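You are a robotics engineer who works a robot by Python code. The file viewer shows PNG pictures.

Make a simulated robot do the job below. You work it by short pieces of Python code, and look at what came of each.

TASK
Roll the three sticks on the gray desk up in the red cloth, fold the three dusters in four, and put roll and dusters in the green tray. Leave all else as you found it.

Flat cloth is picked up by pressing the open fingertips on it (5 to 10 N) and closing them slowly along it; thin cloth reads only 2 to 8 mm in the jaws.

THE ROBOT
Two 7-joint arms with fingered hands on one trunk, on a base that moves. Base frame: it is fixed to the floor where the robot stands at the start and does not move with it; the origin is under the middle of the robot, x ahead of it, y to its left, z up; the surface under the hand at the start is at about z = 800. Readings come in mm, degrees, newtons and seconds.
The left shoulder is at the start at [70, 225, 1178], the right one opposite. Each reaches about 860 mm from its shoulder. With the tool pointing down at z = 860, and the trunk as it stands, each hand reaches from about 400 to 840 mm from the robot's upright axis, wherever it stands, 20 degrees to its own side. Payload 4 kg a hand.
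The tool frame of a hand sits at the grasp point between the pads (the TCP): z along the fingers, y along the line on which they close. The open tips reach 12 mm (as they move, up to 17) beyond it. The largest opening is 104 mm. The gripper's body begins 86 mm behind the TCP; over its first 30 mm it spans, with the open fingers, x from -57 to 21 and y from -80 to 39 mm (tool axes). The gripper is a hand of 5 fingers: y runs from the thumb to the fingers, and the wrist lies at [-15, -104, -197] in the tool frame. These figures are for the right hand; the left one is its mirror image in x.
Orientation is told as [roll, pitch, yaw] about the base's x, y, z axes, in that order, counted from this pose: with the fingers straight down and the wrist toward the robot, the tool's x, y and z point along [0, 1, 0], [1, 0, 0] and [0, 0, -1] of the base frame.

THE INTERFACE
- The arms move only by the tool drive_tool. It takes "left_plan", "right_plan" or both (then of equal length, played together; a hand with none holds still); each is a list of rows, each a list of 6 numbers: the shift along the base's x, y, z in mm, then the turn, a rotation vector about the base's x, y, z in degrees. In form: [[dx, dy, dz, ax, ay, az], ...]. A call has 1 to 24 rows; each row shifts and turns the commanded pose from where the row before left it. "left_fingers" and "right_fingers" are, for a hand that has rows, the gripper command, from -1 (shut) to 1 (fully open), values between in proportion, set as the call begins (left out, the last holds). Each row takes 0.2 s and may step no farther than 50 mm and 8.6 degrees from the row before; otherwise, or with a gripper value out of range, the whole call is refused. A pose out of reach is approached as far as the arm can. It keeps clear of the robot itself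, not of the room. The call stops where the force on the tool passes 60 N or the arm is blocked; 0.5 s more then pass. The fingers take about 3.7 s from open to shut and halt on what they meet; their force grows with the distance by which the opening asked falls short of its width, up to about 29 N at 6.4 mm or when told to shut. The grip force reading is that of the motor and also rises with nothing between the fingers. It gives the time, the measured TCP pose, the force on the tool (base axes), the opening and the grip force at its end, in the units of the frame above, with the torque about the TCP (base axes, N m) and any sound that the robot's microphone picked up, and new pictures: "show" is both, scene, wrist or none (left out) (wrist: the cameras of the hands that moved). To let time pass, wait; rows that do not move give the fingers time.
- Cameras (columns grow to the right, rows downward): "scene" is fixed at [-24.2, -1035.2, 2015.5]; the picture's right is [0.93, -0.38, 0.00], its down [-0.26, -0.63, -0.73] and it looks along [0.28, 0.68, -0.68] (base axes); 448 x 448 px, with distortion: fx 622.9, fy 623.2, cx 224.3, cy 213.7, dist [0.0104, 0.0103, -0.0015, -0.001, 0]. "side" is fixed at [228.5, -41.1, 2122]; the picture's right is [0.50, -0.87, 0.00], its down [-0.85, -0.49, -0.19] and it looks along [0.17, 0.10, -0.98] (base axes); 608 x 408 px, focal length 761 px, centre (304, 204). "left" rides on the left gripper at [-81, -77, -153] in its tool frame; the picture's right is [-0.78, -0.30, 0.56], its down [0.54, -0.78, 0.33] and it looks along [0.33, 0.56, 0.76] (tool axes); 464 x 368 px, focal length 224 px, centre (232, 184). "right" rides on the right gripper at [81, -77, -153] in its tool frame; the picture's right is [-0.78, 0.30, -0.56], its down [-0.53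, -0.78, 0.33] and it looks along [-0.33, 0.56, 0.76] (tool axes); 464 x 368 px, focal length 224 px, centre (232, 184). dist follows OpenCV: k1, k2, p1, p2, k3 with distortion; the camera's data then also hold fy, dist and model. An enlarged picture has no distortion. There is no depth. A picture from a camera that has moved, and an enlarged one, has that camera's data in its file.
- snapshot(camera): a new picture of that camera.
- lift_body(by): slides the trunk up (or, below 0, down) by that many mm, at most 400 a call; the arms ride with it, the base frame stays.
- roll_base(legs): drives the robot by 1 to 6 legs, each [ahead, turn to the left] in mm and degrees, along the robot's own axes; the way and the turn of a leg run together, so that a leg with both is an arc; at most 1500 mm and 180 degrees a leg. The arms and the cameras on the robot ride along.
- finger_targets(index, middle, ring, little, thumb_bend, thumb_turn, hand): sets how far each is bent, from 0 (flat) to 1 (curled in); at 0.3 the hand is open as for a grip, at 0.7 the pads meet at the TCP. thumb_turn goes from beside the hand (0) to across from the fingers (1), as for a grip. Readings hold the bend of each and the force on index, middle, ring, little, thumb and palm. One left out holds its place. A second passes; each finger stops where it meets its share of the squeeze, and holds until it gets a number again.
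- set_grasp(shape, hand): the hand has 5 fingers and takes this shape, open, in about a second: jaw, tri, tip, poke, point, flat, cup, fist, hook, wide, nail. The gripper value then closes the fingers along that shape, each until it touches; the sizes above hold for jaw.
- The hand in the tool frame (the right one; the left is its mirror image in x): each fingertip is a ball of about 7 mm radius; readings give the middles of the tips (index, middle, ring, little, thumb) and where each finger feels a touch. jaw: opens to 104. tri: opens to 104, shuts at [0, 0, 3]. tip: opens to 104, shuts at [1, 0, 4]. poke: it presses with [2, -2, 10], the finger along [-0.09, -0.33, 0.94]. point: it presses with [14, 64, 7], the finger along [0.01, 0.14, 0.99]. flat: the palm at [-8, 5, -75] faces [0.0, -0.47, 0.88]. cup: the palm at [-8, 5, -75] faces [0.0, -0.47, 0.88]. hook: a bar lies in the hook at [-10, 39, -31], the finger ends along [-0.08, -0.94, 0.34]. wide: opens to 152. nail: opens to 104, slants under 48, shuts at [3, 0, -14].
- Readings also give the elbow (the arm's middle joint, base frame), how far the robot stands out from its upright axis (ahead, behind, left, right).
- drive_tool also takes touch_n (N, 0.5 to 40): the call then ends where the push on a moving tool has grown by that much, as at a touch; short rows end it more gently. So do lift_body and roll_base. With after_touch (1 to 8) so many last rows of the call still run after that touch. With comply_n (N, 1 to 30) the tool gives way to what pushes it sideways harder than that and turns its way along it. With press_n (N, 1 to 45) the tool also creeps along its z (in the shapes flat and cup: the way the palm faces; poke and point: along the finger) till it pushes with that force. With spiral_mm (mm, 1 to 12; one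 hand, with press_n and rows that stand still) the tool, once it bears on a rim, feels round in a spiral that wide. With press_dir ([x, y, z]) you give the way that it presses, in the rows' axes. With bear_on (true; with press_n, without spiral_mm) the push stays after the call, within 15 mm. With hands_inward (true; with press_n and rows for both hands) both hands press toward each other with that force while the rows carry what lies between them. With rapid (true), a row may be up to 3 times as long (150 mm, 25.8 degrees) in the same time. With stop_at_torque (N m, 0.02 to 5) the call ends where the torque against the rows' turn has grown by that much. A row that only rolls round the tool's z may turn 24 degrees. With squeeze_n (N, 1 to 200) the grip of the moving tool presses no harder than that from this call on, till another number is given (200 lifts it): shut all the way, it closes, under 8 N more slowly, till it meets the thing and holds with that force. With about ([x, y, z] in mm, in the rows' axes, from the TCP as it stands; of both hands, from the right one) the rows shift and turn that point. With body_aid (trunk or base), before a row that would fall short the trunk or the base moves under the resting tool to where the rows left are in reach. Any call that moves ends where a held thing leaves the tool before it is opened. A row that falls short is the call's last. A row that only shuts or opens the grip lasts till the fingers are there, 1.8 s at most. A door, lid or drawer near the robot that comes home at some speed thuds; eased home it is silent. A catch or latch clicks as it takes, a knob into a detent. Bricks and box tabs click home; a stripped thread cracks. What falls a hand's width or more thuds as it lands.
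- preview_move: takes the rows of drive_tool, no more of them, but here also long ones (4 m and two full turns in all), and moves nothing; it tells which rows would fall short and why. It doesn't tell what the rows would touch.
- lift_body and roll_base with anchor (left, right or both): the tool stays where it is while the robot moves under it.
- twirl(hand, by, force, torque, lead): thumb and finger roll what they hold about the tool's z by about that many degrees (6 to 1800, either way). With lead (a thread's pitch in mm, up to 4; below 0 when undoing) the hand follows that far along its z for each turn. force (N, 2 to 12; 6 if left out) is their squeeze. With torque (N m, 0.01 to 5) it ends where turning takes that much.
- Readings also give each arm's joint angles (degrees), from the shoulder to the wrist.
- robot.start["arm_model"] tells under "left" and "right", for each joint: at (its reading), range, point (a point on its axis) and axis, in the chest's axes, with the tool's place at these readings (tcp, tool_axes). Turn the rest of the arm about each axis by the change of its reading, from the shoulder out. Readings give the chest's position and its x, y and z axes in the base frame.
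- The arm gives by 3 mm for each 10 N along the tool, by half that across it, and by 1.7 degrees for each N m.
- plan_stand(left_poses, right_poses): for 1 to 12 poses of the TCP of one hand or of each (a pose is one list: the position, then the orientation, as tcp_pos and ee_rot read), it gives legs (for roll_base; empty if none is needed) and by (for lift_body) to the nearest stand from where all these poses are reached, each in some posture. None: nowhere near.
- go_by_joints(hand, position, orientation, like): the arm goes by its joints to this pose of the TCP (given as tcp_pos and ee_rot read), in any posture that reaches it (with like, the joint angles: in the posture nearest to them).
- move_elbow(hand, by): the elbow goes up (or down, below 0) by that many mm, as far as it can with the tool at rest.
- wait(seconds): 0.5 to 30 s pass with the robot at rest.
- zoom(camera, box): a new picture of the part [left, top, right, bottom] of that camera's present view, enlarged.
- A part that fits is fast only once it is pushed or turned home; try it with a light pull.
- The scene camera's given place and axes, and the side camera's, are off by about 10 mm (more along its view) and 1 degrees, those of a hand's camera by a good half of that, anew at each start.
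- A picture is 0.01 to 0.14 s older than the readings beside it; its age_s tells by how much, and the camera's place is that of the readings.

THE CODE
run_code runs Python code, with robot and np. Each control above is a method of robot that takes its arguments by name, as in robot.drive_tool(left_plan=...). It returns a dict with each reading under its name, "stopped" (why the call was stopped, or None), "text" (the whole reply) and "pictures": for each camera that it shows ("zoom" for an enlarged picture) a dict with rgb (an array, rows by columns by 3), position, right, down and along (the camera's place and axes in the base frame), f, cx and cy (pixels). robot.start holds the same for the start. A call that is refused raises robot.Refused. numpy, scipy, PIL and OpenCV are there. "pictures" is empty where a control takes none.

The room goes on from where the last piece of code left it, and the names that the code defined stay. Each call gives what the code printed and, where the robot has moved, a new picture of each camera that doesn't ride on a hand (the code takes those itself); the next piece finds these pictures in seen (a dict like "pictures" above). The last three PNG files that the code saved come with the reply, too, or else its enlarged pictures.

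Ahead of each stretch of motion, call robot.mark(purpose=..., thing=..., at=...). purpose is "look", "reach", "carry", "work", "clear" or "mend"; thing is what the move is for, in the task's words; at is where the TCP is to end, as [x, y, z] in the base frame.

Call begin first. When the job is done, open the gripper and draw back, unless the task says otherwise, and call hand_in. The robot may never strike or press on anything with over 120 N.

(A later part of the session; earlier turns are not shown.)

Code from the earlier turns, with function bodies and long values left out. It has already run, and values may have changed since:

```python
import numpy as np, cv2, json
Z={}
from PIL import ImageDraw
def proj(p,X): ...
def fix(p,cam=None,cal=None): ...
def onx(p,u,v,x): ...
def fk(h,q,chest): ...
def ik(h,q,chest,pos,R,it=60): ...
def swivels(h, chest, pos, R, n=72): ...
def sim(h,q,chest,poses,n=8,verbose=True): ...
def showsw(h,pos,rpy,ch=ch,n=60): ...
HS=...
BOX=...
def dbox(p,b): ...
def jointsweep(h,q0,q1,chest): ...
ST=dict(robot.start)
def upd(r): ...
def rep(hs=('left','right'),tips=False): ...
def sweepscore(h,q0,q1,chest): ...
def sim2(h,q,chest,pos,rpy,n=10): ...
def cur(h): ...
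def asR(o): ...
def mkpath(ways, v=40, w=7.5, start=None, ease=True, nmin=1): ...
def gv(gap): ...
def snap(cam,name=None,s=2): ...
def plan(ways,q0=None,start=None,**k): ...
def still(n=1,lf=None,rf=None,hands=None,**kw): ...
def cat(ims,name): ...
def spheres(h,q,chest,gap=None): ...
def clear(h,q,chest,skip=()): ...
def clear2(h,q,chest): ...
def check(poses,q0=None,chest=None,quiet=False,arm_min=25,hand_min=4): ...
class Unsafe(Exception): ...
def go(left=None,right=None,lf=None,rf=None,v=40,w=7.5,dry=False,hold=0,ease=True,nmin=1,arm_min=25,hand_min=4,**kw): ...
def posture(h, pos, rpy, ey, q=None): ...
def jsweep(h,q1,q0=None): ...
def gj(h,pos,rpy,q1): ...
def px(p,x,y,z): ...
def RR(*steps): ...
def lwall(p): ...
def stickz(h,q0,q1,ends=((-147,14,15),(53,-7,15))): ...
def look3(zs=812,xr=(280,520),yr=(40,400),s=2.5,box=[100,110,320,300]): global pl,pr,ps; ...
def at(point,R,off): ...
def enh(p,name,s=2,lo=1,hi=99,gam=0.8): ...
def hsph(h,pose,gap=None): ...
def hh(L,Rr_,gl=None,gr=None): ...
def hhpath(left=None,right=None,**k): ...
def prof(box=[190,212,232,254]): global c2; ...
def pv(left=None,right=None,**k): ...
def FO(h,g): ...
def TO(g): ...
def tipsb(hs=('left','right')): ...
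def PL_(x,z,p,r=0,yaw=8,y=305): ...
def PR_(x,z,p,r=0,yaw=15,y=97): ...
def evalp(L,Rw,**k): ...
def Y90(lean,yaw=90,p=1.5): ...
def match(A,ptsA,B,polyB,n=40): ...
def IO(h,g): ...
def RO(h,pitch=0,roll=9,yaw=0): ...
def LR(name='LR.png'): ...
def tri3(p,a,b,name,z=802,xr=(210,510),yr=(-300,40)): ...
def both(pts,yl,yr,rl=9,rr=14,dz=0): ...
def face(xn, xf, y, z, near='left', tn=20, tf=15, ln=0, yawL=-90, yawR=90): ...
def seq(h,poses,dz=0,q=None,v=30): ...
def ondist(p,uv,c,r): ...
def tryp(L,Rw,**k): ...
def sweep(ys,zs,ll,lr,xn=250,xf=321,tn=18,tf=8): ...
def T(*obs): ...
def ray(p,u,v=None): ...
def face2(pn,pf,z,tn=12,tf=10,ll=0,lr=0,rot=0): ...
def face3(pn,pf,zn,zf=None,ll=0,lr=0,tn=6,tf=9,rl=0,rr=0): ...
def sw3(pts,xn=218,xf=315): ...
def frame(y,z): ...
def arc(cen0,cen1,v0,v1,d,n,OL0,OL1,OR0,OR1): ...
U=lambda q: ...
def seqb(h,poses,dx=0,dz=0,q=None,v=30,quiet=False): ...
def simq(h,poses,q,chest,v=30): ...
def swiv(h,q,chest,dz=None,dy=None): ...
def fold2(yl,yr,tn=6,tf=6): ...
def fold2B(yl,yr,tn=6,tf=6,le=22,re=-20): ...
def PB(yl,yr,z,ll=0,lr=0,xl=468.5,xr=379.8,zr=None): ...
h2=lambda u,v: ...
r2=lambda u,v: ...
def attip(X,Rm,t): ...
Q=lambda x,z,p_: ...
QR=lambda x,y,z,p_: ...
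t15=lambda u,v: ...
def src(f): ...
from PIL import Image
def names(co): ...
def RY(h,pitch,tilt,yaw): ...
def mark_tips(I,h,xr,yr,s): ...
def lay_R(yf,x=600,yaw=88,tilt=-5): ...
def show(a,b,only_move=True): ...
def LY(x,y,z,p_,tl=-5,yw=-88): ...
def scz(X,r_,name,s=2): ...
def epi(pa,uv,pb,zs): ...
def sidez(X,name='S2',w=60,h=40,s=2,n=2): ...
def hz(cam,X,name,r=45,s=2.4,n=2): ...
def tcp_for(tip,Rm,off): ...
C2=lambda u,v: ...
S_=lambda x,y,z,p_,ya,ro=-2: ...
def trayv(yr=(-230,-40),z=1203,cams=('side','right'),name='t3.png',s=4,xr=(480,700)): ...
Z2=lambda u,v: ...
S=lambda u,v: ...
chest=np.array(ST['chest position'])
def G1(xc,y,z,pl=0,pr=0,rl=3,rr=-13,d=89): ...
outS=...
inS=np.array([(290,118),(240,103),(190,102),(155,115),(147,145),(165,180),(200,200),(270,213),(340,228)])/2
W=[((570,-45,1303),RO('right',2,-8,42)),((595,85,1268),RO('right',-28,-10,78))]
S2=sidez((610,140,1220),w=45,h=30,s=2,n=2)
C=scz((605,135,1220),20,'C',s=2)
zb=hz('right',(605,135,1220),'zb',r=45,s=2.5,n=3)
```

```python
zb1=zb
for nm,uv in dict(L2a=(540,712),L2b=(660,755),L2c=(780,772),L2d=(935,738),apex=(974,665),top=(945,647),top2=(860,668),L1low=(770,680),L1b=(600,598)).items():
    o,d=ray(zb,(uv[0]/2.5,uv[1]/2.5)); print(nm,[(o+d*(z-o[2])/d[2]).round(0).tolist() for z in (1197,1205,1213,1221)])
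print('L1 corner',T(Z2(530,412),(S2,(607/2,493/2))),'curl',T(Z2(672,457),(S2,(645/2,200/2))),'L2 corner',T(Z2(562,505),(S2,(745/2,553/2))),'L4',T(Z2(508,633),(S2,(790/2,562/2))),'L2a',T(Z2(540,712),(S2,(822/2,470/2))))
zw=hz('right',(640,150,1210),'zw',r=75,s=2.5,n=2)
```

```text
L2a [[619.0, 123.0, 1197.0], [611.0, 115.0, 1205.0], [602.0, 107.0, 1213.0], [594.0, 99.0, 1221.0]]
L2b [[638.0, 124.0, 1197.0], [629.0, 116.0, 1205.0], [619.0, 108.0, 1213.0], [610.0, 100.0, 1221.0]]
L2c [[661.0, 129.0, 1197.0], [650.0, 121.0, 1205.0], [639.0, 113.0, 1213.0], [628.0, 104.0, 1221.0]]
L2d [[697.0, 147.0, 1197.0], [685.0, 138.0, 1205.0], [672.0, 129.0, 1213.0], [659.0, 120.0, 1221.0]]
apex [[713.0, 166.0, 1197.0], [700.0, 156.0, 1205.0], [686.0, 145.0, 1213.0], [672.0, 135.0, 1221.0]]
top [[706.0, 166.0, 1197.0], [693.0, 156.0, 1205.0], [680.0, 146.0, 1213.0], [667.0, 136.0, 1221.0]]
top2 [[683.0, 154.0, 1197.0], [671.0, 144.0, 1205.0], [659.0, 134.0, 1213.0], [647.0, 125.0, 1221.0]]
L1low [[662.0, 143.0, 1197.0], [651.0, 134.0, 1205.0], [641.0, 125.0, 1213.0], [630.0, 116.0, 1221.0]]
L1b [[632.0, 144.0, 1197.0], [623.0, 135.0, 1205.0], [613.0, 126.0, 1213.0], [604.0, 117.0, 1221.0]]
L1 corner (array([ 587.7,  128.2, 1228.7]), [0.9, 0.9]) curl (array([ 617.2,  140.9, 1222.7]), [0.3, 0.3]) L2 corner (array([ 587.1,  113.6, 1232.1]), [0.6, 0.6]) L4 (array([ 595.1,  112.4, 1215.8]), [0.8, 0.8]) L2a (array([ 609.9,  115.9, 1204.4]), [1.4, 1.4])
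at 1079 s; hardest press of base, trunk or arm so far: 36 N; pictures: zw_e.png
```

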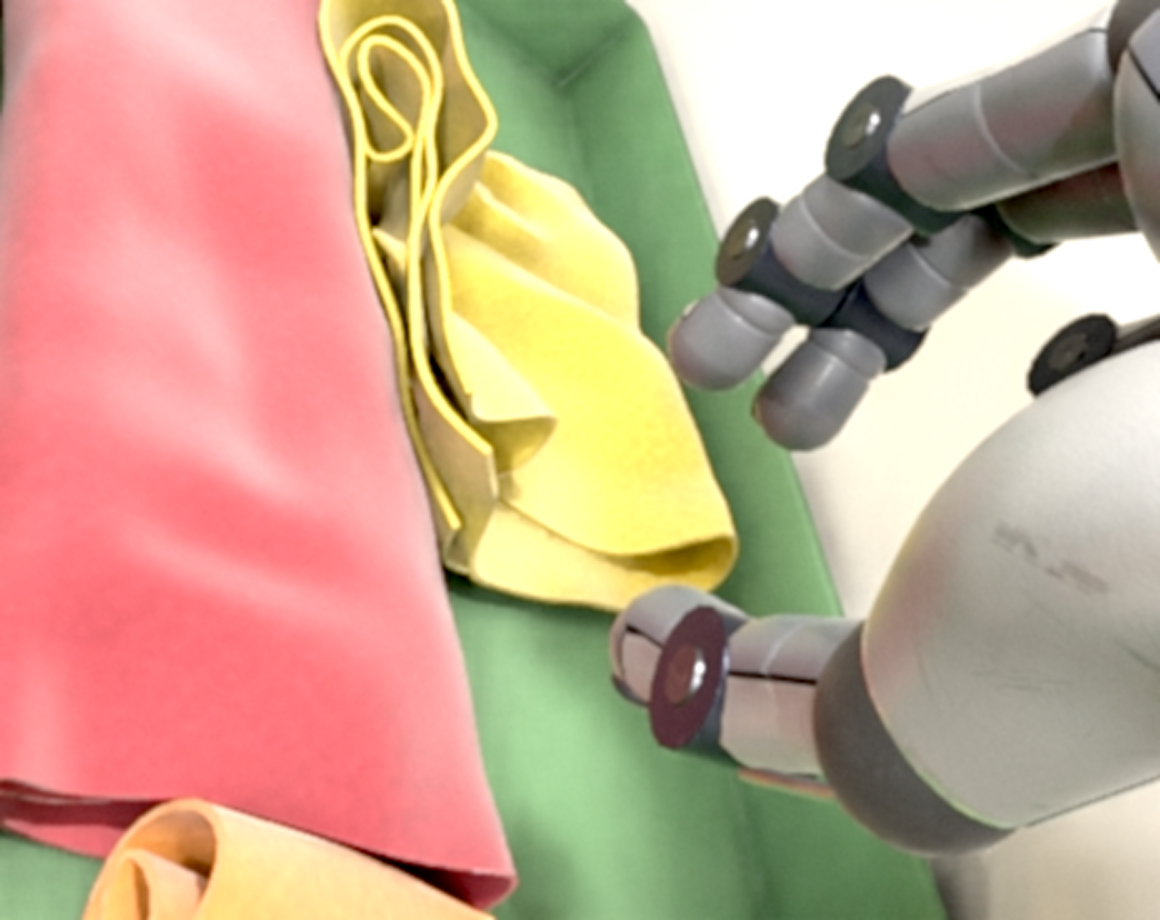

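```python
bo=Z['bR']; print(bo['position'],zb1['position'])
im=np.asarray(bo['rgb'])[0:190,580:750]; Image.fromarray(cv2.resize(im,None,fx=6,fy=6,interpolation=cv2.INTER_CUBIC)).save('old.png')
for nm,uv in dict(L2c=(780,772),L2d=(935,738),apex=(974,665),top2=(860,668),L1low=(770,680)).items():
    o,d=ray(zb1,(uv[0]/2.5,uv[1]/2.5)); print(nm,[((proj(fix(bo),o+d*(z-o[2])/d[2])-[580,0])*6).round(0).tolist() for z in (1197,1205,1213,1221,1229)])
```

```text
[ 527.3 -143.5 1419.5] [ 464.5  -21.1 1351.9]
L2c [[649.0, 1510.0], [633.0, 1461.0], [616.0, 1407.0], [597.0, 1349.0], [576.0, 1285.0]]
L2d [[851.0, 1656.0], [833.0, 1607.0], [814.0, 1553.0], [792.0, 1495.0], [768.0, 1432.0]]
apex [[967.0, 1664.0], [948.0, 1616.0], [927.0, 1564.0], [904.0, 1507.0], [879.0, 1445.0]]
top2 [[823.0, 1539.0], [805.0, 1491.0], [785.0, 1440.0], [764.0, 1383.0], [741.0, 1321.0]]
L1low [[710.0, 1453.0], [693.0, 1406.0], [675.0, 1354.0], [656.0, 1297.0], [634.0, 1236.0]]
at 1079 s; hardest press of base, trunk or arm so far: 36 N; pictures: old.png
```

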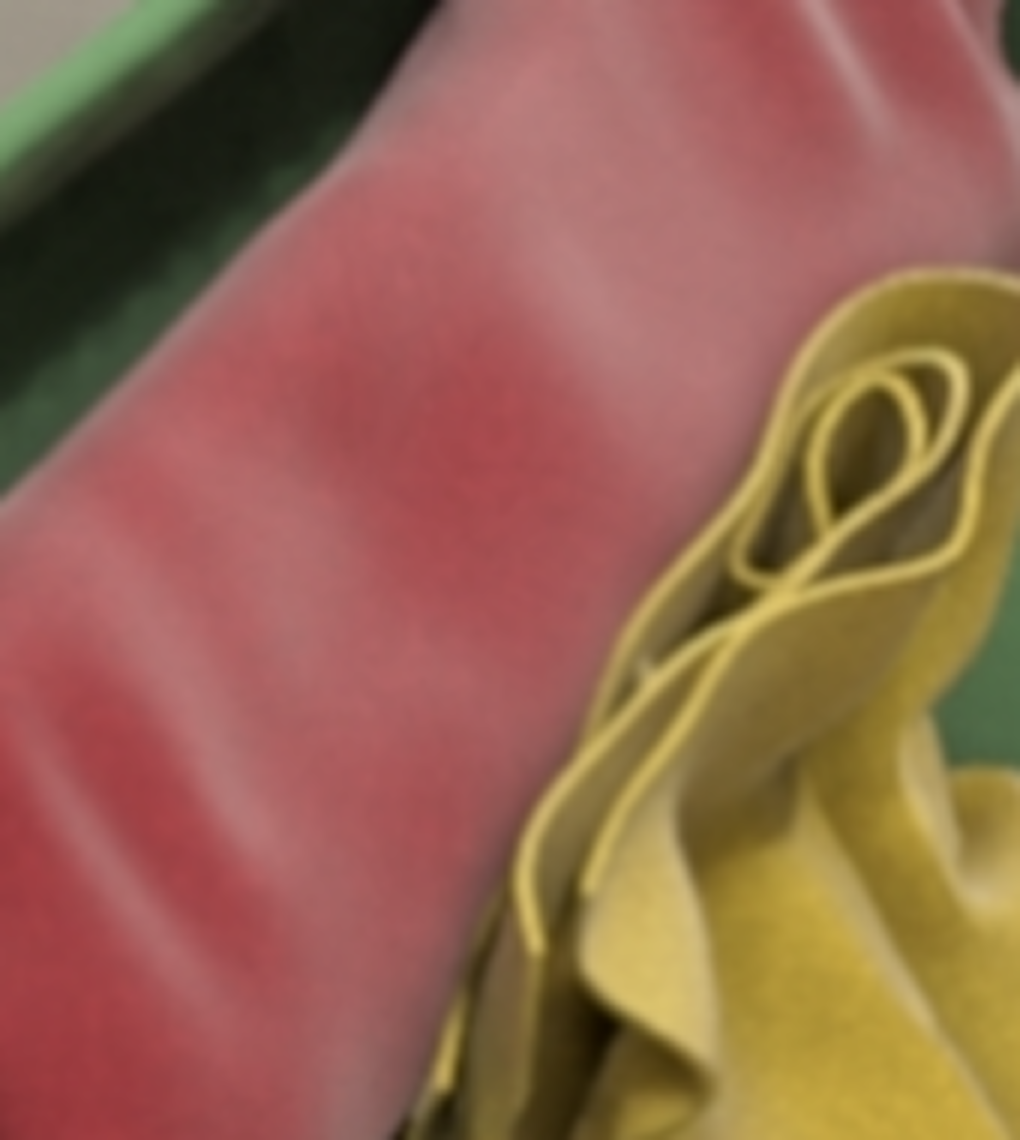

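```python
print(np.asarray(bo['rgb']).shape,bo['f'],bo['cx'],bo['cy'],bo.get('cam'),bo['along'])
I=Image.fromarray(np.asarray(bo['rgb']).astype(np.uint8)); s_=1.5; I=I.resize((int(I.width*s_),int(I.height*s_)),Image.BICUBIC); d_=ImageDraw.Draw(I)
for nm,uv in dict(L2c=(780,772),apex=(974,665),L1low=(770,680)).items():
    o,d=ray(zb1,(uv[0]/2.5,uv[1]/2.5))
    for z,c in zip((1197,1205,1213,1221,1229),('red','orange','white','cyan','blue')):
        u,v=proj(fix(bo),o+d*(z-o[2])/d[2])*s_; d_.ellipse([u-2,v-2,u+2,v+2],fill=c)
I.save('old.png')
```

```text
(736, 928, 3) 448.8 464.0 368.0 right [ 0.3  0.3 -0.9]
at 1079 s; hardest press of base, trunk or arm so far: 36 N; pictures: old.png
```

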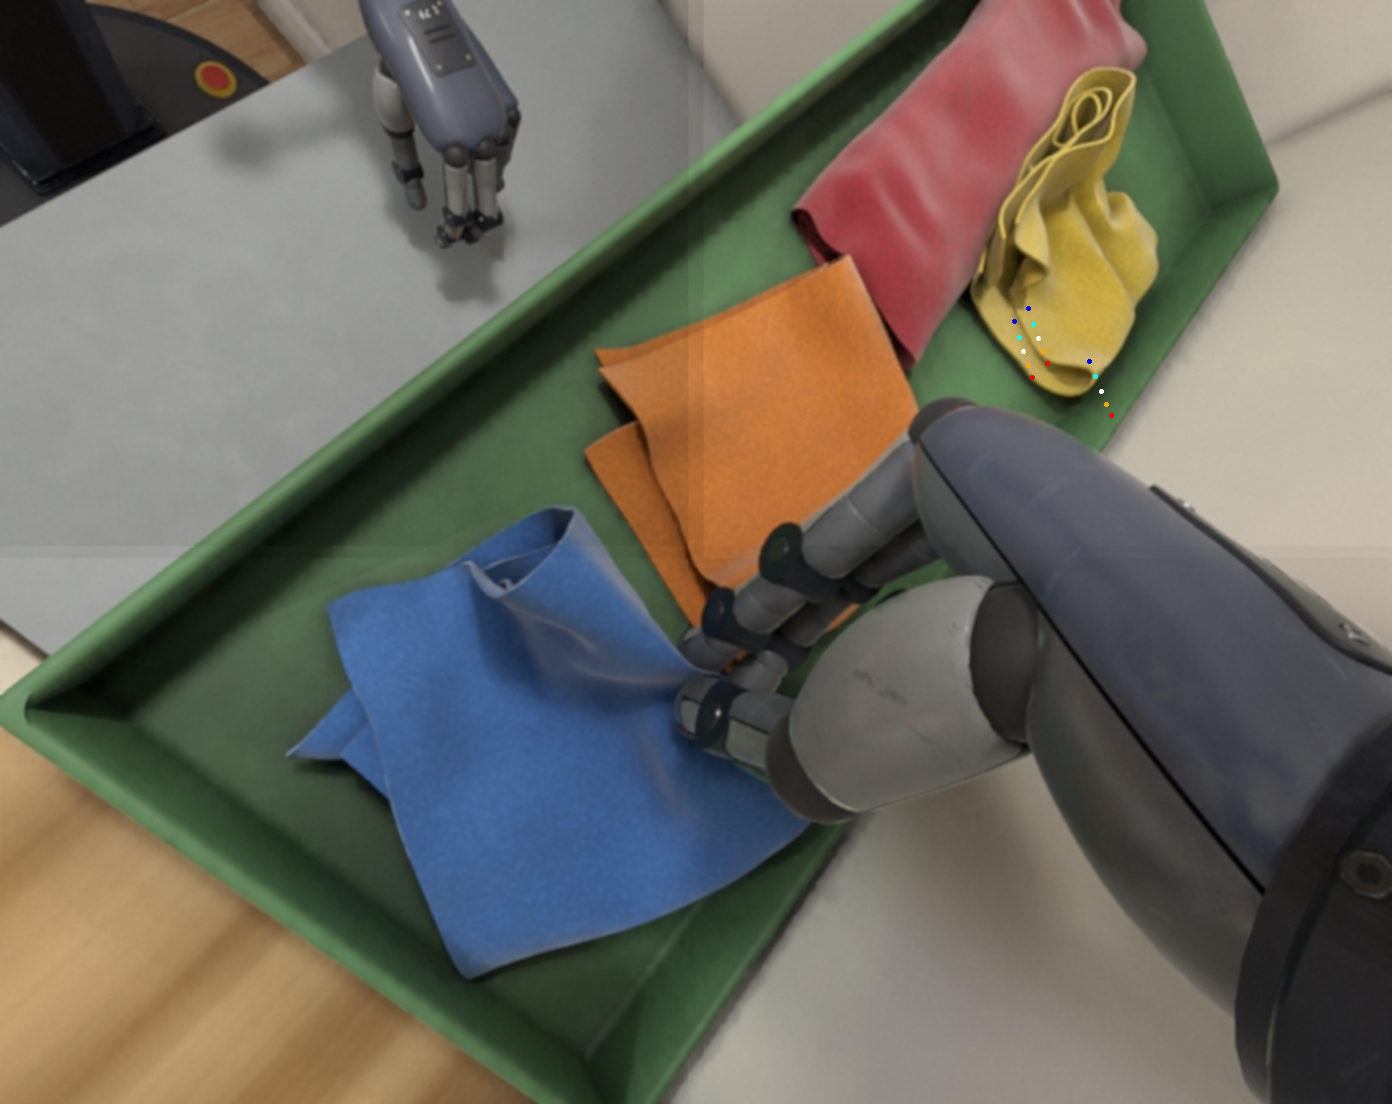

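```python
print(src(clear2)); print(BOX); print(HS)
Rm=RO('right',-36,-24,86); th=(-0.3,-21,3)
W=[attip((630,85,1245),RO('right',-32,-17,82),th),attip((663,106,1222),Rm,th)]
seq('right',W+[attip((666,147,1213),Rm,th)])
P,_=attip((666,147,1213),Rm,th); print([ (P+Rm@np.array(t)).round(0) for t in ST['right_fingertips']])
for t in ((-57,0,-86),(-57,39,-86),(-57,-50,-100),(-20,-68,-70),(0,-68,-70),(-20,50,-40),(-45,35,-50)): print(t,(P+Rm@np.array(t)).round(0))
```

```text
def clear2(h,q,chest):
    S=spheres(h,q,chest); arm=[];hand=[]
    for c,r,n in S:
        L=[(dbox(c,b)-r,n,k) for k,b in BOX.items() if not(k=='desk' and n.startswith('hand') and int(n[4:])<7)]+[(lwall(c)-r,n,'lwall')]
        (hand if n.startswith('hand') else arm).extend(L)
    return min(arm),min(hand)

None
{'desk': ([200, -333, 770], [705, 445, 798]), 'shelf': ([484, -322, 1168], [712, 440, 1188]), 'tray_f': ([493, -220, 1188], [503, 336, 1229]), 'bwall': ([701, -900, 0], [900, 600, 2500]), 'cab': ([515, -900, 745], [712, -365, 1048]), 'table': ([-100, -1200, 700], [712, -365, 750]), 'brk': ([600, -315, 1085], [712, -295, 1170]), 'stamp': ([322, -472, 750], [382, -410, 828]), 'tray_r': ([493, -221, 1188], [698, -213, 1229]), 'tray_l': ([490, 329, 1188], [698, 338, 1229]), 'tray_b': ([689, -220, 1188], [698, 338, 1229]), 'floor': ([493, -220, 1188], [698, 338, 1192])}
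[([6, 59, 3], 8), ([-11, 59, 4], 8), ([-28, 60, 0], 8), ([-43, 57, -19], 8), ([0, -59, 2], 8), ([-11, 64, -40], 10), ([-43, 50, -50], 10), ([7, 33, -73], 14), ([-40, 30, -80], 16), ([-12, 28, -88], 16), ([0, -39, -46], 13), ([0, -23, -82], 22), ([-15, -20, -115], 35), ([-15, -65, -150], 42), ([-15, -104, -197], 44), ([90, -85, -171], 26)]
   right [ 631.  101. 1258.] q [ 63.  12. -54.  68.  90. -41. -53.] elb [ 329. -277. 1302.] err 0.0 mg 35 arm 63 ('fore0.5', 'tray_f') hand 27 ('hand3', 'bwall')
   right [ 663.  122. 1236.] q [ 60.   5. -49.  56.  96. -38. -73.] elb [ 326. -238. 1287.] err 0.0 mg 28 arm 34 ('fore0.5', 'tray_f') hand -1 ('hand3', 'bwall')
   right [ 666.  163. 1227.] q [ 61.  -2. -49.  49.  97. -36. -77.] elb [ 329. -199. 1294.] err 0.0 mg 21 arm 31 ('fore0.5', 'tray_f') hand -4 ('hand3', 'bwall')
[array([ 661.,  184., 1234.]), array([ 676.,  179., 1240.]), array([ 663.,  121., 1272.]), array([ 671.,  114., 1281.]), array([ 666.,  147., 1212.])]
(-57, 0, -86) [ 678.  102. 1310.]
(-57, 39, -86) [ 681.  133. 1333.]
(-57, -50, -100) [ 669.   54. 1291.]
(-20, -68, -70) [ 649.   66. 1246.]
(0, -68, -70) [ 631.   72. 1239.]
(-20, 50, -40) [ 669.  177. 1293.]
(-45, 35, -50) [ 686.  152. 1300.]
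at 1079 s; hardest press of base, trunk or arm so far: 36 N; pictures: none, as the robot has not moved
```

```python
Rm=RO('right',-36,-30,87)
W=[attip((630,85,1246),RO('right',-32,-21,83),th),attip((660,108,1222),Rm,th)]
print(tryp(None,W,v=10,w=4))
robot.mark(purpose='reach',thing='yellow duster (end of its first fold)',at=[666,160,1227])
r=go(None,W,rf=gv(26),v=10,w=4,hand_min=-10,arm_min=20)
rep(('right',)); tipsb(('right',))
zb=hz('right',(662,138,1212),'zb',r=45,s=2.5,n=3)
C=scz((660,135,1250),34,'C',s=2)
S2=sidez((660,110,1270),w=75,h=50,s=2,n=1)
Image.open('zb_e.png').save('zb_e_.png')
```

```text
every row is in reach
t 1080.9 stopped None chest [-36.2, 0.3, 1440.6]
right [658.3, 124.0, 1236.3] [-30.4, -35.9, 87.8] F [0.0, -1.5, 3.3] gap 24.3 grip 0.0 ff [0.1, 0.1, 0.0, 0.1, 0.1, 0.0] 
   q [57.6, 6.4, -50.4, 62.4, 91.3, -32.8, -71.7] elbow [319.0, -247.0, 1275.0] clear 8 ('hand3', 'bwall')
right [[654.2, 144.2, 1241.5], [668.7, 138.5, 1249.2], [649.2, 83.1, 1281.6], [657.1, 75.9, 1290.0], [659.0, 108.1, 1221.3]]
C (448, 448, 3) 4106.4 -228.8 1129.6
at 1081 s; hardest press of base, trunk or arm so far: 36 N; pictures: scene, side, C_e.png, S2_e.png, zb_e_.png
```

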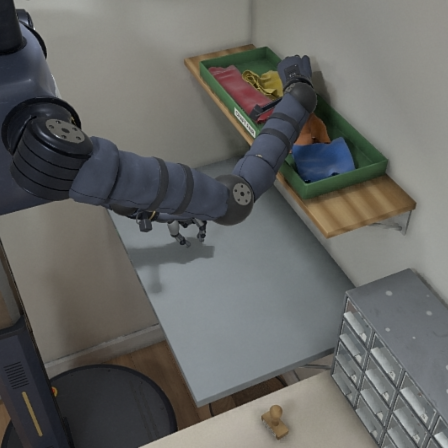

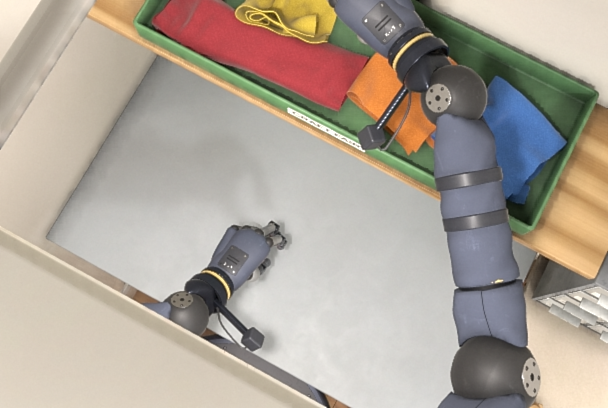

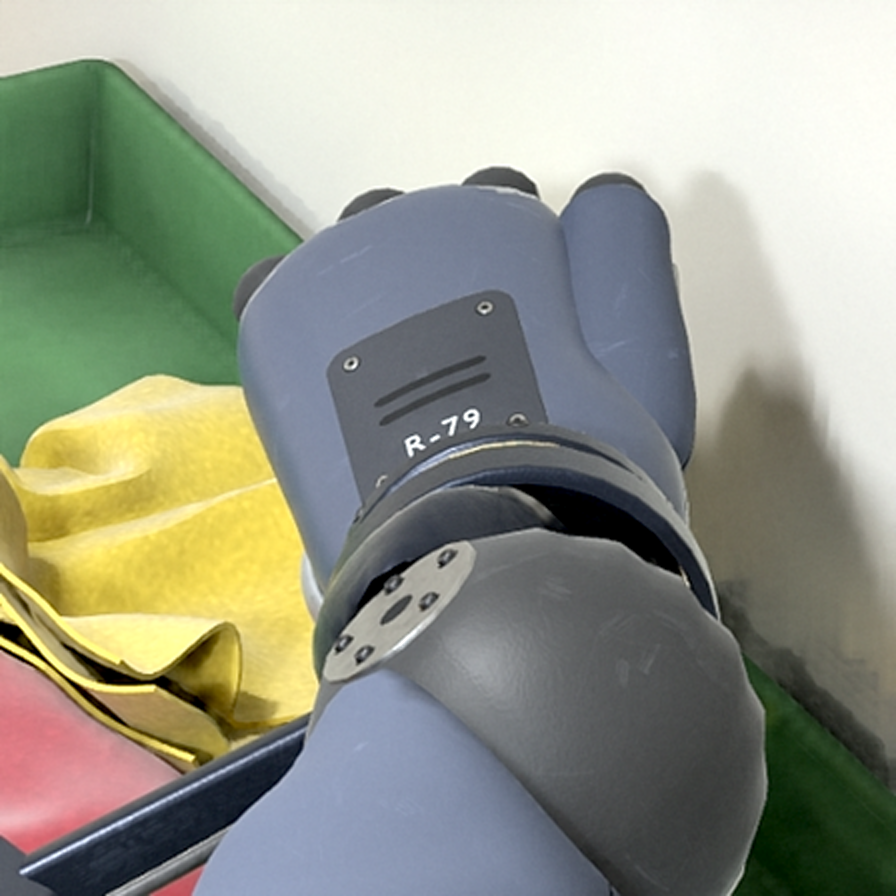

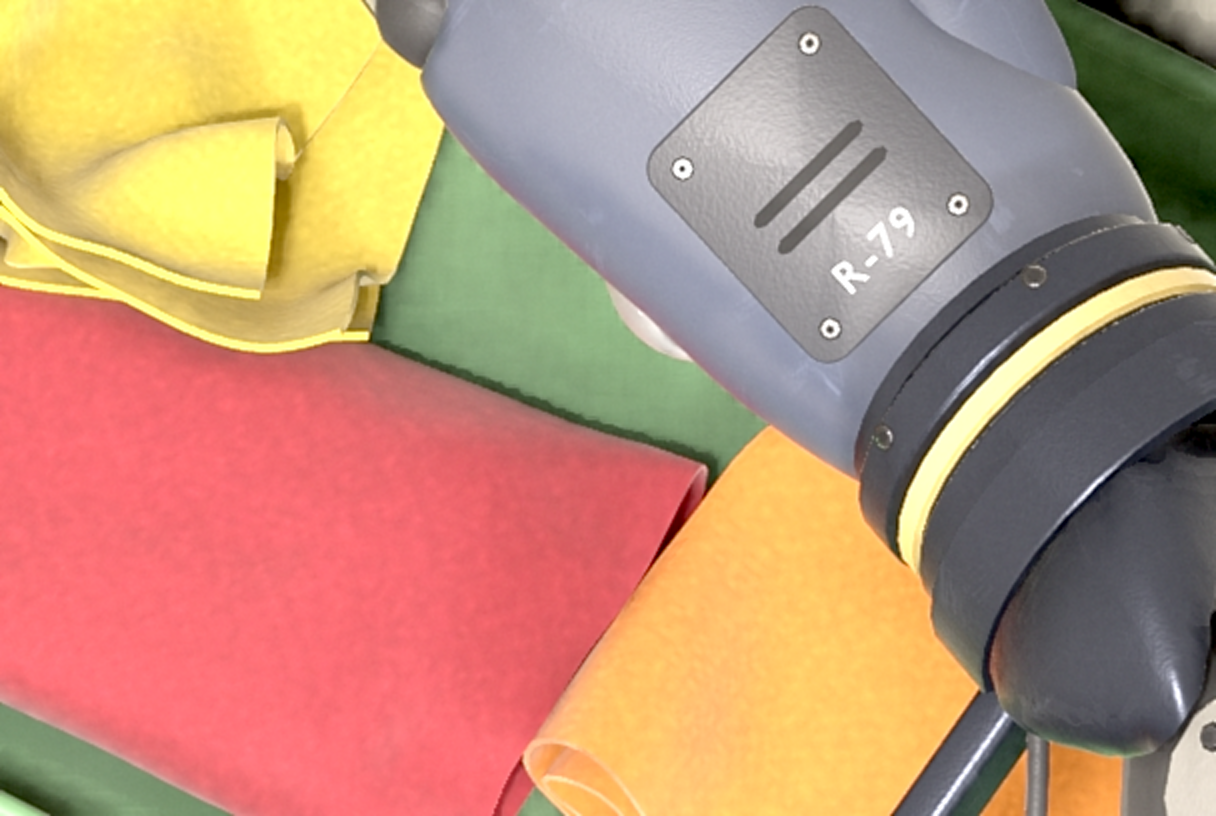

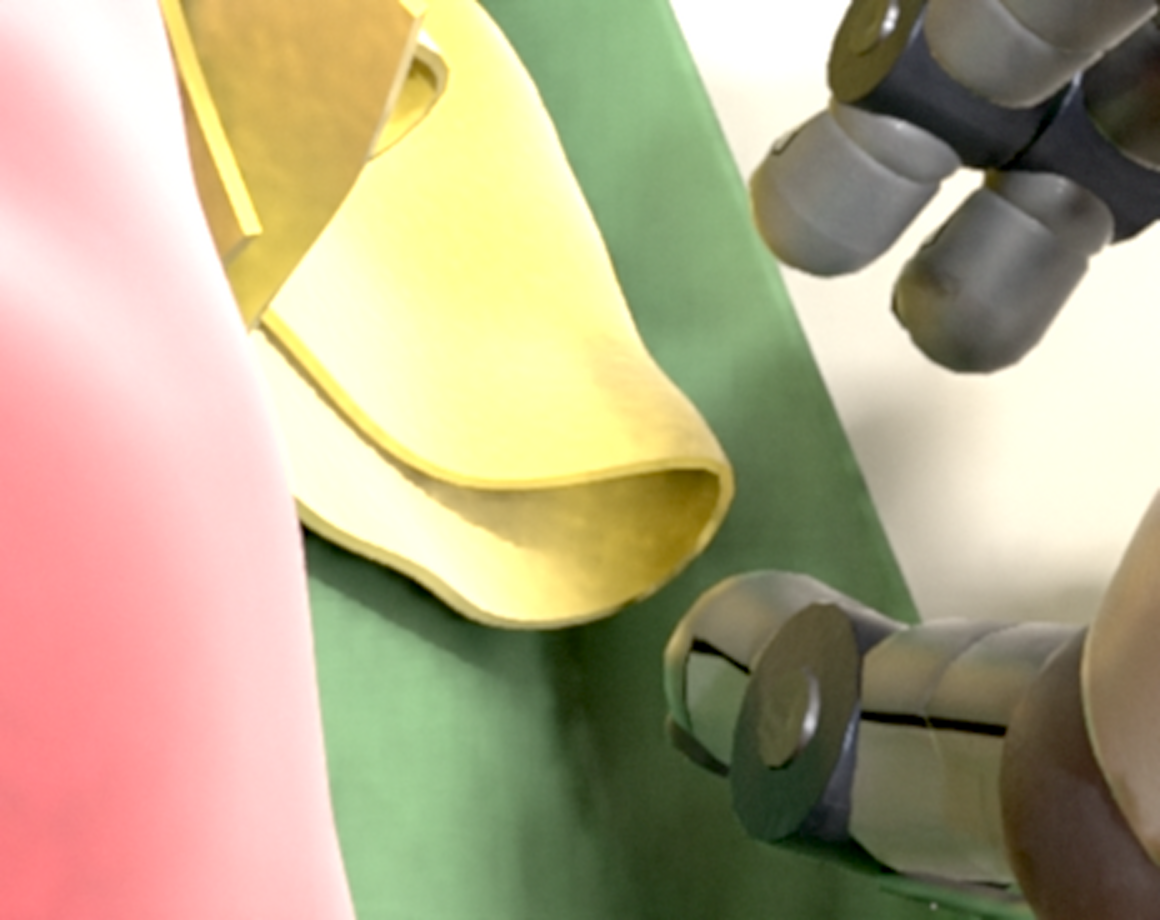

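```python
im=np.asarray(bo['rgb'])[180:280,630:760]; Image.fromarray(cv2.resize(im,None,fx=9,fy=9,interpolation=cv2.INTER_CUBIC)).save('old.png')
pU=np.array([(340,400),(410,462),(480,485),(580,480),(660,465),(715,465)])/2.5
pD=np.array([(728,490),(700,545),(640,598),(560,622),(500,625),(420,575),(300,510)])/2.5
polyU=np.array([(1015,300),(1025,335),(1040,358),(1060,365),(1085,366),(1095,376)])/1.5
polyD=np.array([(1092,370),(1095,378),(1088,389),(1070,396),(1045,390),(1020,360),(995,325),(975,295)])/1.5
match(fix(zb),pU,fix(bo),polyU); print(); match(fix(zb),pD,fix(bo),polyD)
print('with zb1')
match(fix(zb),pU,fix(zb1),np.array([(590,595),(670,645),(740,675),(800,680),(860,668),(945,647),(970,655)])/2.5); print()
match(fix(zb),pD,fix(zb1),np.array([(970,655),(972,680),(935,738),(860,775),(780,772),(660,755),(540,712)])/2.5)
```

```text
(np.float64(136.0), np.float64(160.0)) [682. 220.] [ 637.6  135.2 1201.2] [0.0, 0.0]
(np.float64(164.0), np.float64(184.8)) [687. 229.] [ 644.5  132.  1203.2] [0.0, 0.0]
(np.float64(192.0), np.float64(194.0)) [687. 228.] [ 640.   122.8 1210.1] [0.0, 0.0]
(np.float64(232.0), np.float64(192.0)) [682. 219.] [ 626.6  108.2 1221.7] [0.0, 0.0]
(np.float64(264.0), np.float64(186.0)) [680. 212.] [ 618.4   99.9 1229.3] [0.0, 0.0]
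(np.float64(286.0), np.float64(186.0)) [679. 209.] [ 614.6   95.  1233.5] [0.0, 0.0]

(np.float64(291.2), np.float64(196.0)) [729. 249.] [ 669.3  133.3 1221.9] [0.0, 0.0]
(np.float64(280.0), np.float64(218.0)) [726. 258.] [ 676.2  134.4 1216.3] [0.0, 0.0]
(np.float64(256.0), np.float64(239.2)) [716. 263.] [ 677.3  132.9 1209.1] [0.0, 0.0]
(np.float64(224.0), np.float64(248.8)) [706. 262.] [ 674.4  132.6 1202.2] [0.0, 0.0]
(np.float64(200.0), np.float64(250.0)) [699. 261.] [ 672.5  134.  1197.3] [0.0, 0.0]
(np.float64(168.0), np.float64(230.0)) [704. 262.] [ 683.9  152.1 1186.3] [0.0, 0.0]
(np.float64(120.0), np.float64(204.0)) [709. 263.] [ 703.1  183.6 1166. ] [0.0, 0.0]
with zb1
(np.float64(136.0), np.float64(160.0)) [270. 259.] [ 640.7  138.2 1199.9] [0.0, 0.0]
(np.float64(164.0), np.float64(184.8)) [296. 270.] [ 651.7  138.1 1200.4] [0.0, 0.0]
(np.float64(192.0), np.float64(194.0)) [319. 272.] [ 659.3  138.6 1203.3] [0.0, 0.0]
(np.float64(232.0), np.float64(192.0)) [347. 266.] [ 665.1  138.7 1210.4] [0.0, 0.0]
(np.float64(264.0), np.float64(186.0)) [367. 262.] [ 665.   135.9 1217.8] [0.0, 0.0]
(np.float64(286.0), np.float64(186.0)) [382. 260.] [ 667.   134.7 1222.1] [0.0, 0.0]

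(np.float64(291.2), np.float64(196.0)) [388. 266.] [ 670.5  134.2 1221.7] [0.0, 0.0]
(np.float64(280.0), np.float64(218.0)) [382. 282.] [ 671.5  131.  1217.4] [0.0, 0.0]
(np.float64(256.0), np.float64(239.2)) [374. 295.] [ 679.3  134.4 1208.6] [0.0, 0.0]
(np.float64(224.0), np.float64(248.8)) [378. 289.] [ 713.5  160.4 1189.4] [0.0, 0.0]
(np.float64(200.0), np.float64(250.0)) [386. 276.] [ 762.1  199.  1165.1] [0.0, 0.0]
(np.float64(168.0), np.float64(230.0)) [294. 306.] [ 646.1  122.6 1201.3] [0.0, 0.0]
(np.float64(120.0), np.float64(204.0)) [253. 298.] [ 631.1  121.3 1199.2] [0.0, 0.0]
at 1081 s; hardest press of base, trunk or arm so far: 36 N; pictures: old.png
```

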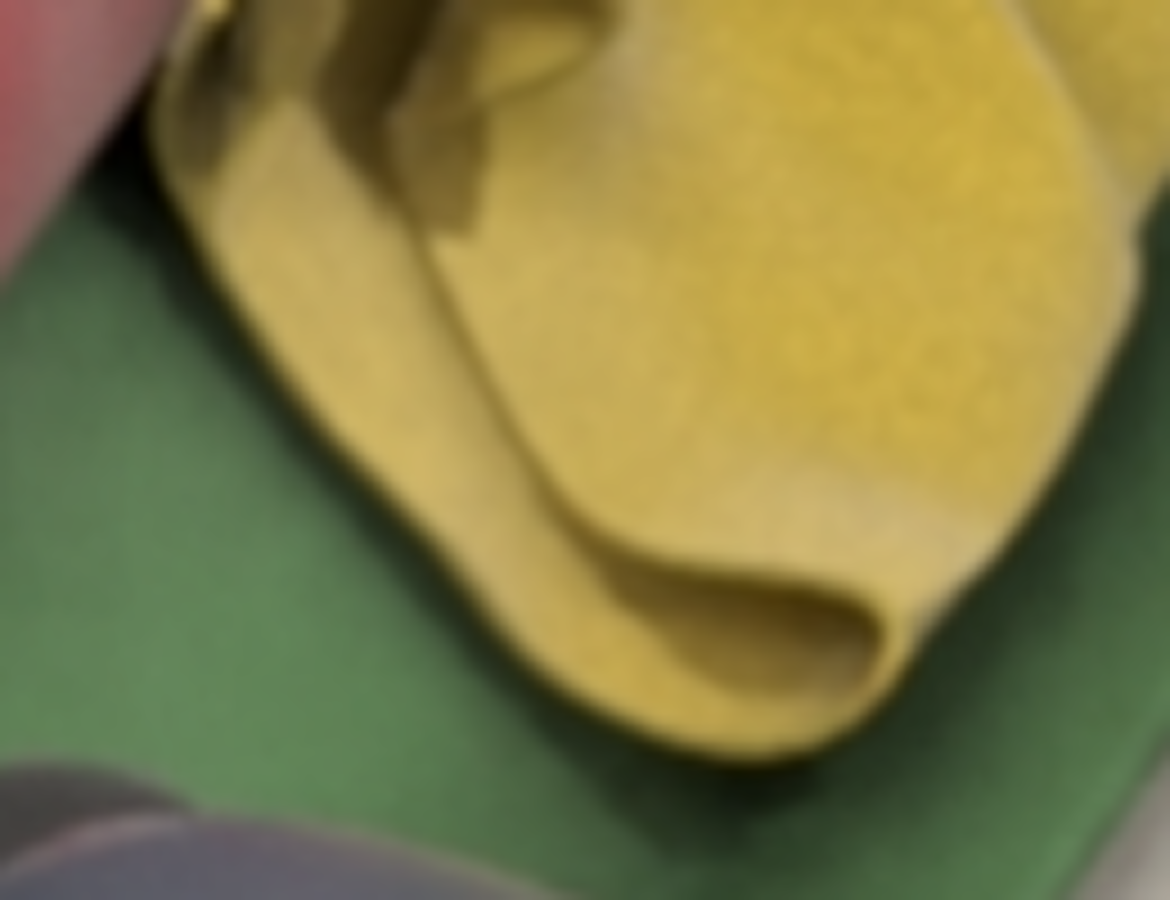

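```python
Rm=RO('right',-36,-6,70); th=(-0.3,-19.6,3)
W=[attip((635,108,1236),RO('right',-36,-22,82),th),attip((605,116,1243),RO('right',-36,-10,73),th),attip((596,121,1239),Rm,th)]
seq('right',W+[attip((600,137,1216),Rm,th)])
robot.mark(purpose='reach',thing='yellow duster (top corner)',at=[604,143,1221])
r=go(None,W,rf=gv(24),v=10,w=4,hand_min=-10,arm_min=20)
rep(('right',)); tipsb(('right',))
zb=hz('right',(598,132,1225),'zb',r=40,s=2.5,n=3)
C=scz((600,130,1228),16,'C',s=2)
S2=sidez((600,130,1228),w=36,h=24,s=2,n=1)
Image.open('zb_e.png').save('zb_e_.png')
```

```text
right [ 636.  122. 1250.] q [ 59.  10. -54.  69.  86. -33. -54.] elb [ 321. -266. 1283.] err 0.0 mg 33 arm 48 ('fore0.8', 'tray_f') hand 26 ('hand3', 'bwall')
   right [ 608.  130. 1257.] q [ 60.  12. -56.  75.  80. -35. -35.] elb [ 322. -275. 1287.] err 0.0 mg 34 arm 54 ('fore0.8', 'tray_f') hand 37 ('hand3', 'bwall')
   right [ 600.  134. 1253.] q [ 59.  12. -57.  76.  78. -35. -31.] elb [ 320. -275. 1284.] err 0.0 mg 35 arm 58 ('fore0.8', 'tray_f') hand 40 ('hand4', 'floor')
   right [ 604.  150. 1230.] q [ 58.   9. -57.  71.  79. -33. -35.] elb [ 319. -258. 1276.] err 0.0 mg 32 arm 38 ('fore0.8', 'tray_f') hand 17 ('hand4', 'floor')
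t 1082.8 stopped None chest [-36.3, 0.1, 1441.0]
right [600.3, 134.1, 1253.2] [-5.6, -36.0, 69.5] F [1.0, -1.0, 4.9] gap 22.9 grip 0.0 ff [0.0, 0.1, 0.1, 0.0, 0.0, 0.0] 
   q [59.6, 11.7, -56.9, 75.9, 78.4, -34.5, -29.9] elbow [320.0, -276.0, 1285.0] clear 41 ('hand4', 'floor')
right [[599.8, 153.3, 1261.0], [614.6, 146.6, 1261.3], [603.9, 90.2, 1296.5], [613.5, 82.0, 1301.2], [595.7, 121.0, 1239.4]]
C (448, 448, 3) 8720.7 -443.4 1952.9
at 1083 s; hardest press of base, trunk or arm so far: 36 N; pictures: scene, side, C_e.png, S2_e.png, zb_e_.png
```

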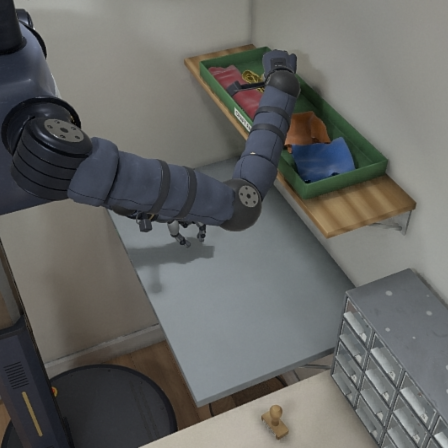

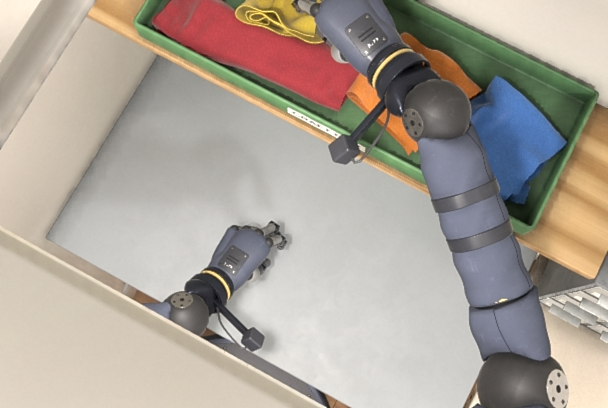

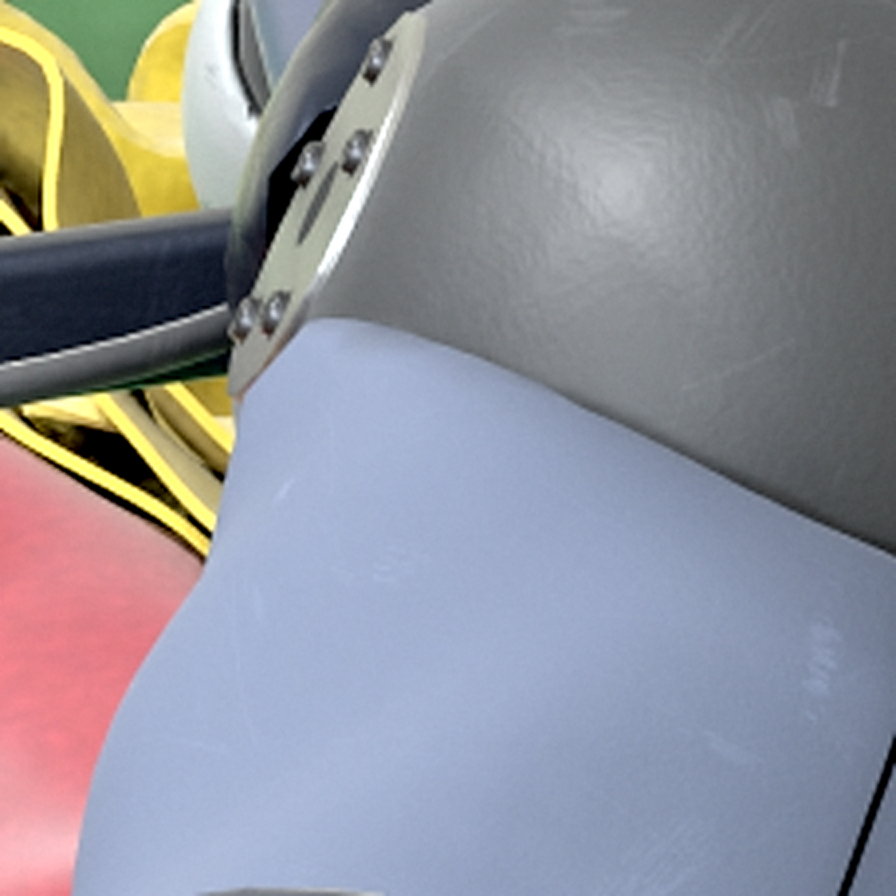

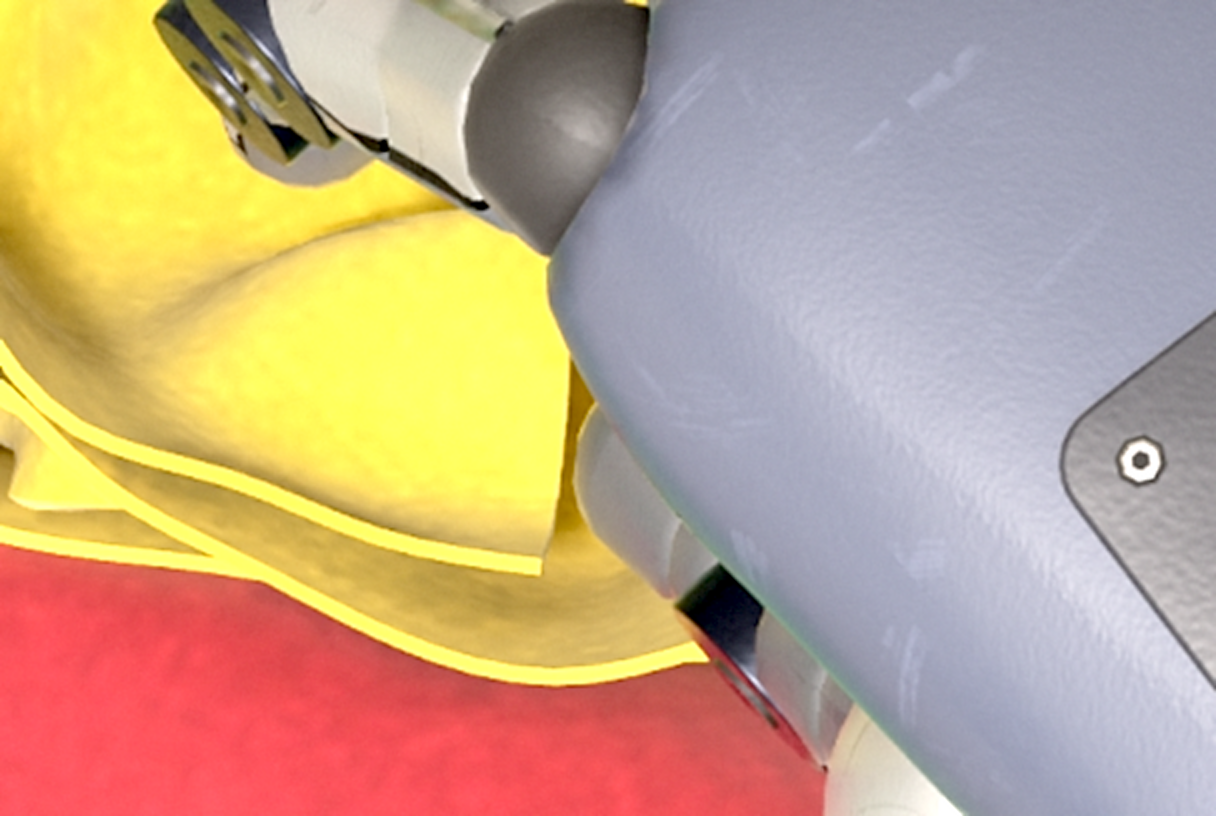

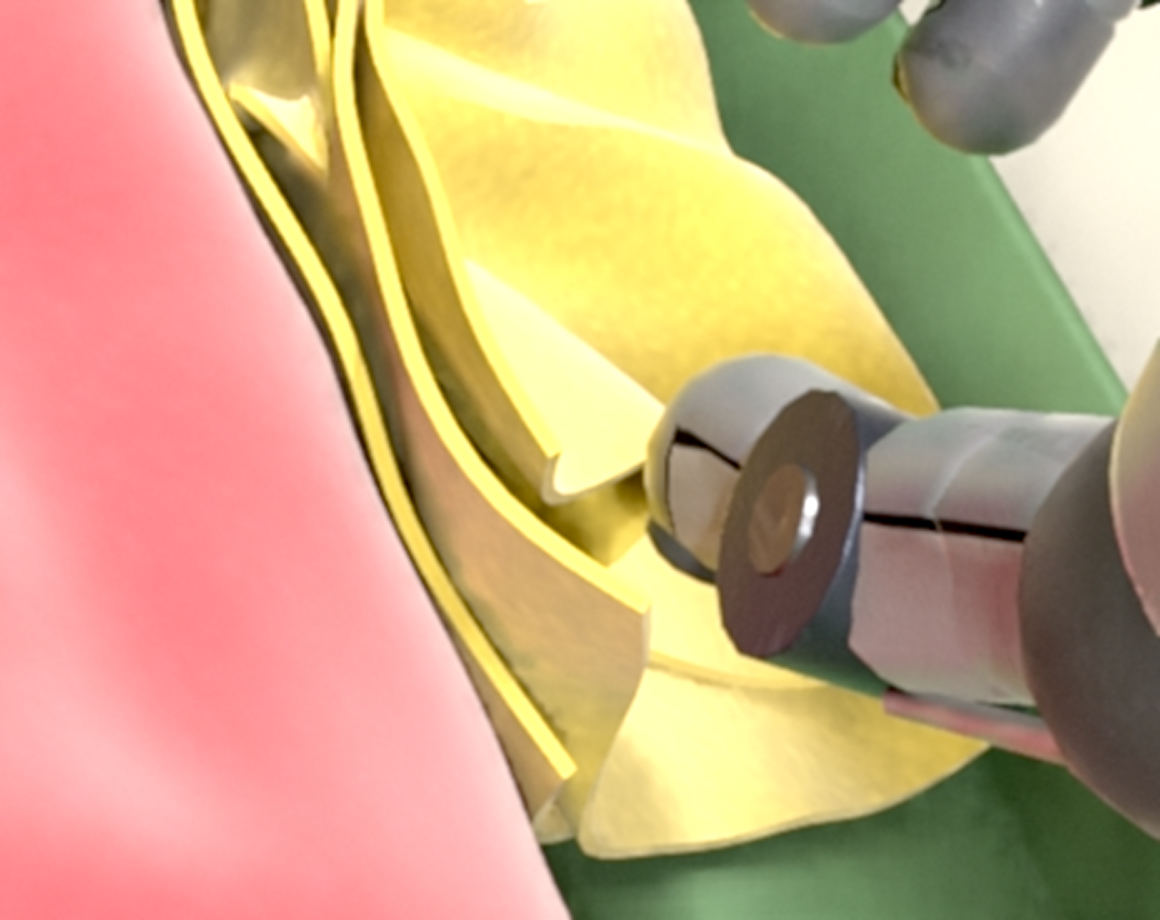

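```python
print(T(Z2(553,456),(zb1,(530/2.5,412/2.5))),T(Z2(556,497),(zb1,(540/2.5,455/2.5))))
match(fix(zb),np.array([(548,485),(570,496),(600,485),(640,467)])/2.5,fix(S2),np.array([(541,568),(550,520),(560,450),(572,350),(585,200)])/2)
W=[attip((599,122,1226),Rm,th),attip((600,125,1213),Rm,th),attip((601,139,1212),Rm,th)]
r=go(None,W,v=4.5,w=4,hand_min=-10,arm_min=15)
rep(('right',)); tipsb(('right',))
zb=hz('right',(600,140,1222),'zb',r=45,s=2.5,n=3)
S2=sidez((600,140,1228),w=36,h=24,s=2,n=1)
```

```text
(array([ 589.1,  128.4, 1228.5]), [0.1, 0.1]) (array([ 596.9,  131.3, 1222.1]), [0.1, 0.1])
(np.float64(219.2), np.float64(194.0)) [278. 239.] [ 596.4  132.3 1222.3] [0.0, 0.0]
(np.float64(228.0), np.float64(198.4)) [283. 202.] [ 603.3  135.3 1219. ] [0.0, 0.0]
(np.float64(240.0), np.float64(194.0)) [286. 175.] [ 607.2  136.9 1219.4] [0.0, 0.0]
(np.float64(256.0), np.float64(186.8)) [289. 138.] [ 612.3  139.2 1220.3] [0.0, 0.0]
t 1085.4 stopped None chest [-36.2, -0.0, 1440.9]
right [605.7, 152.4, 1226.0] [-6.2, -36.0, 69.9] F [-0.4, -0.5, 3.5] gap 22.9 grip 0.1 ff [0.1, 0.0, 0.1, 0.0, 0.0, 0.0] 
   q [58.0, 8.1, -57.4, 70.8, 79.3, -32.2, -35.0] elbow [318.0, -255.0, 1276.0] clear 14 ('hand4', 'floor')
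right [[605.2, 171.6, 1233.8], [620.0, 164.9, 1234.2], [608.9, 108.7, 1269.4], [618.6, 100.5, 1274.3], [601.2, 139.3, 1212.2]]
at 1085 s; hardest press of base, trunk or arm so far: 36 N; pictures: scene, side, zb_e.png, S2_e.png
```

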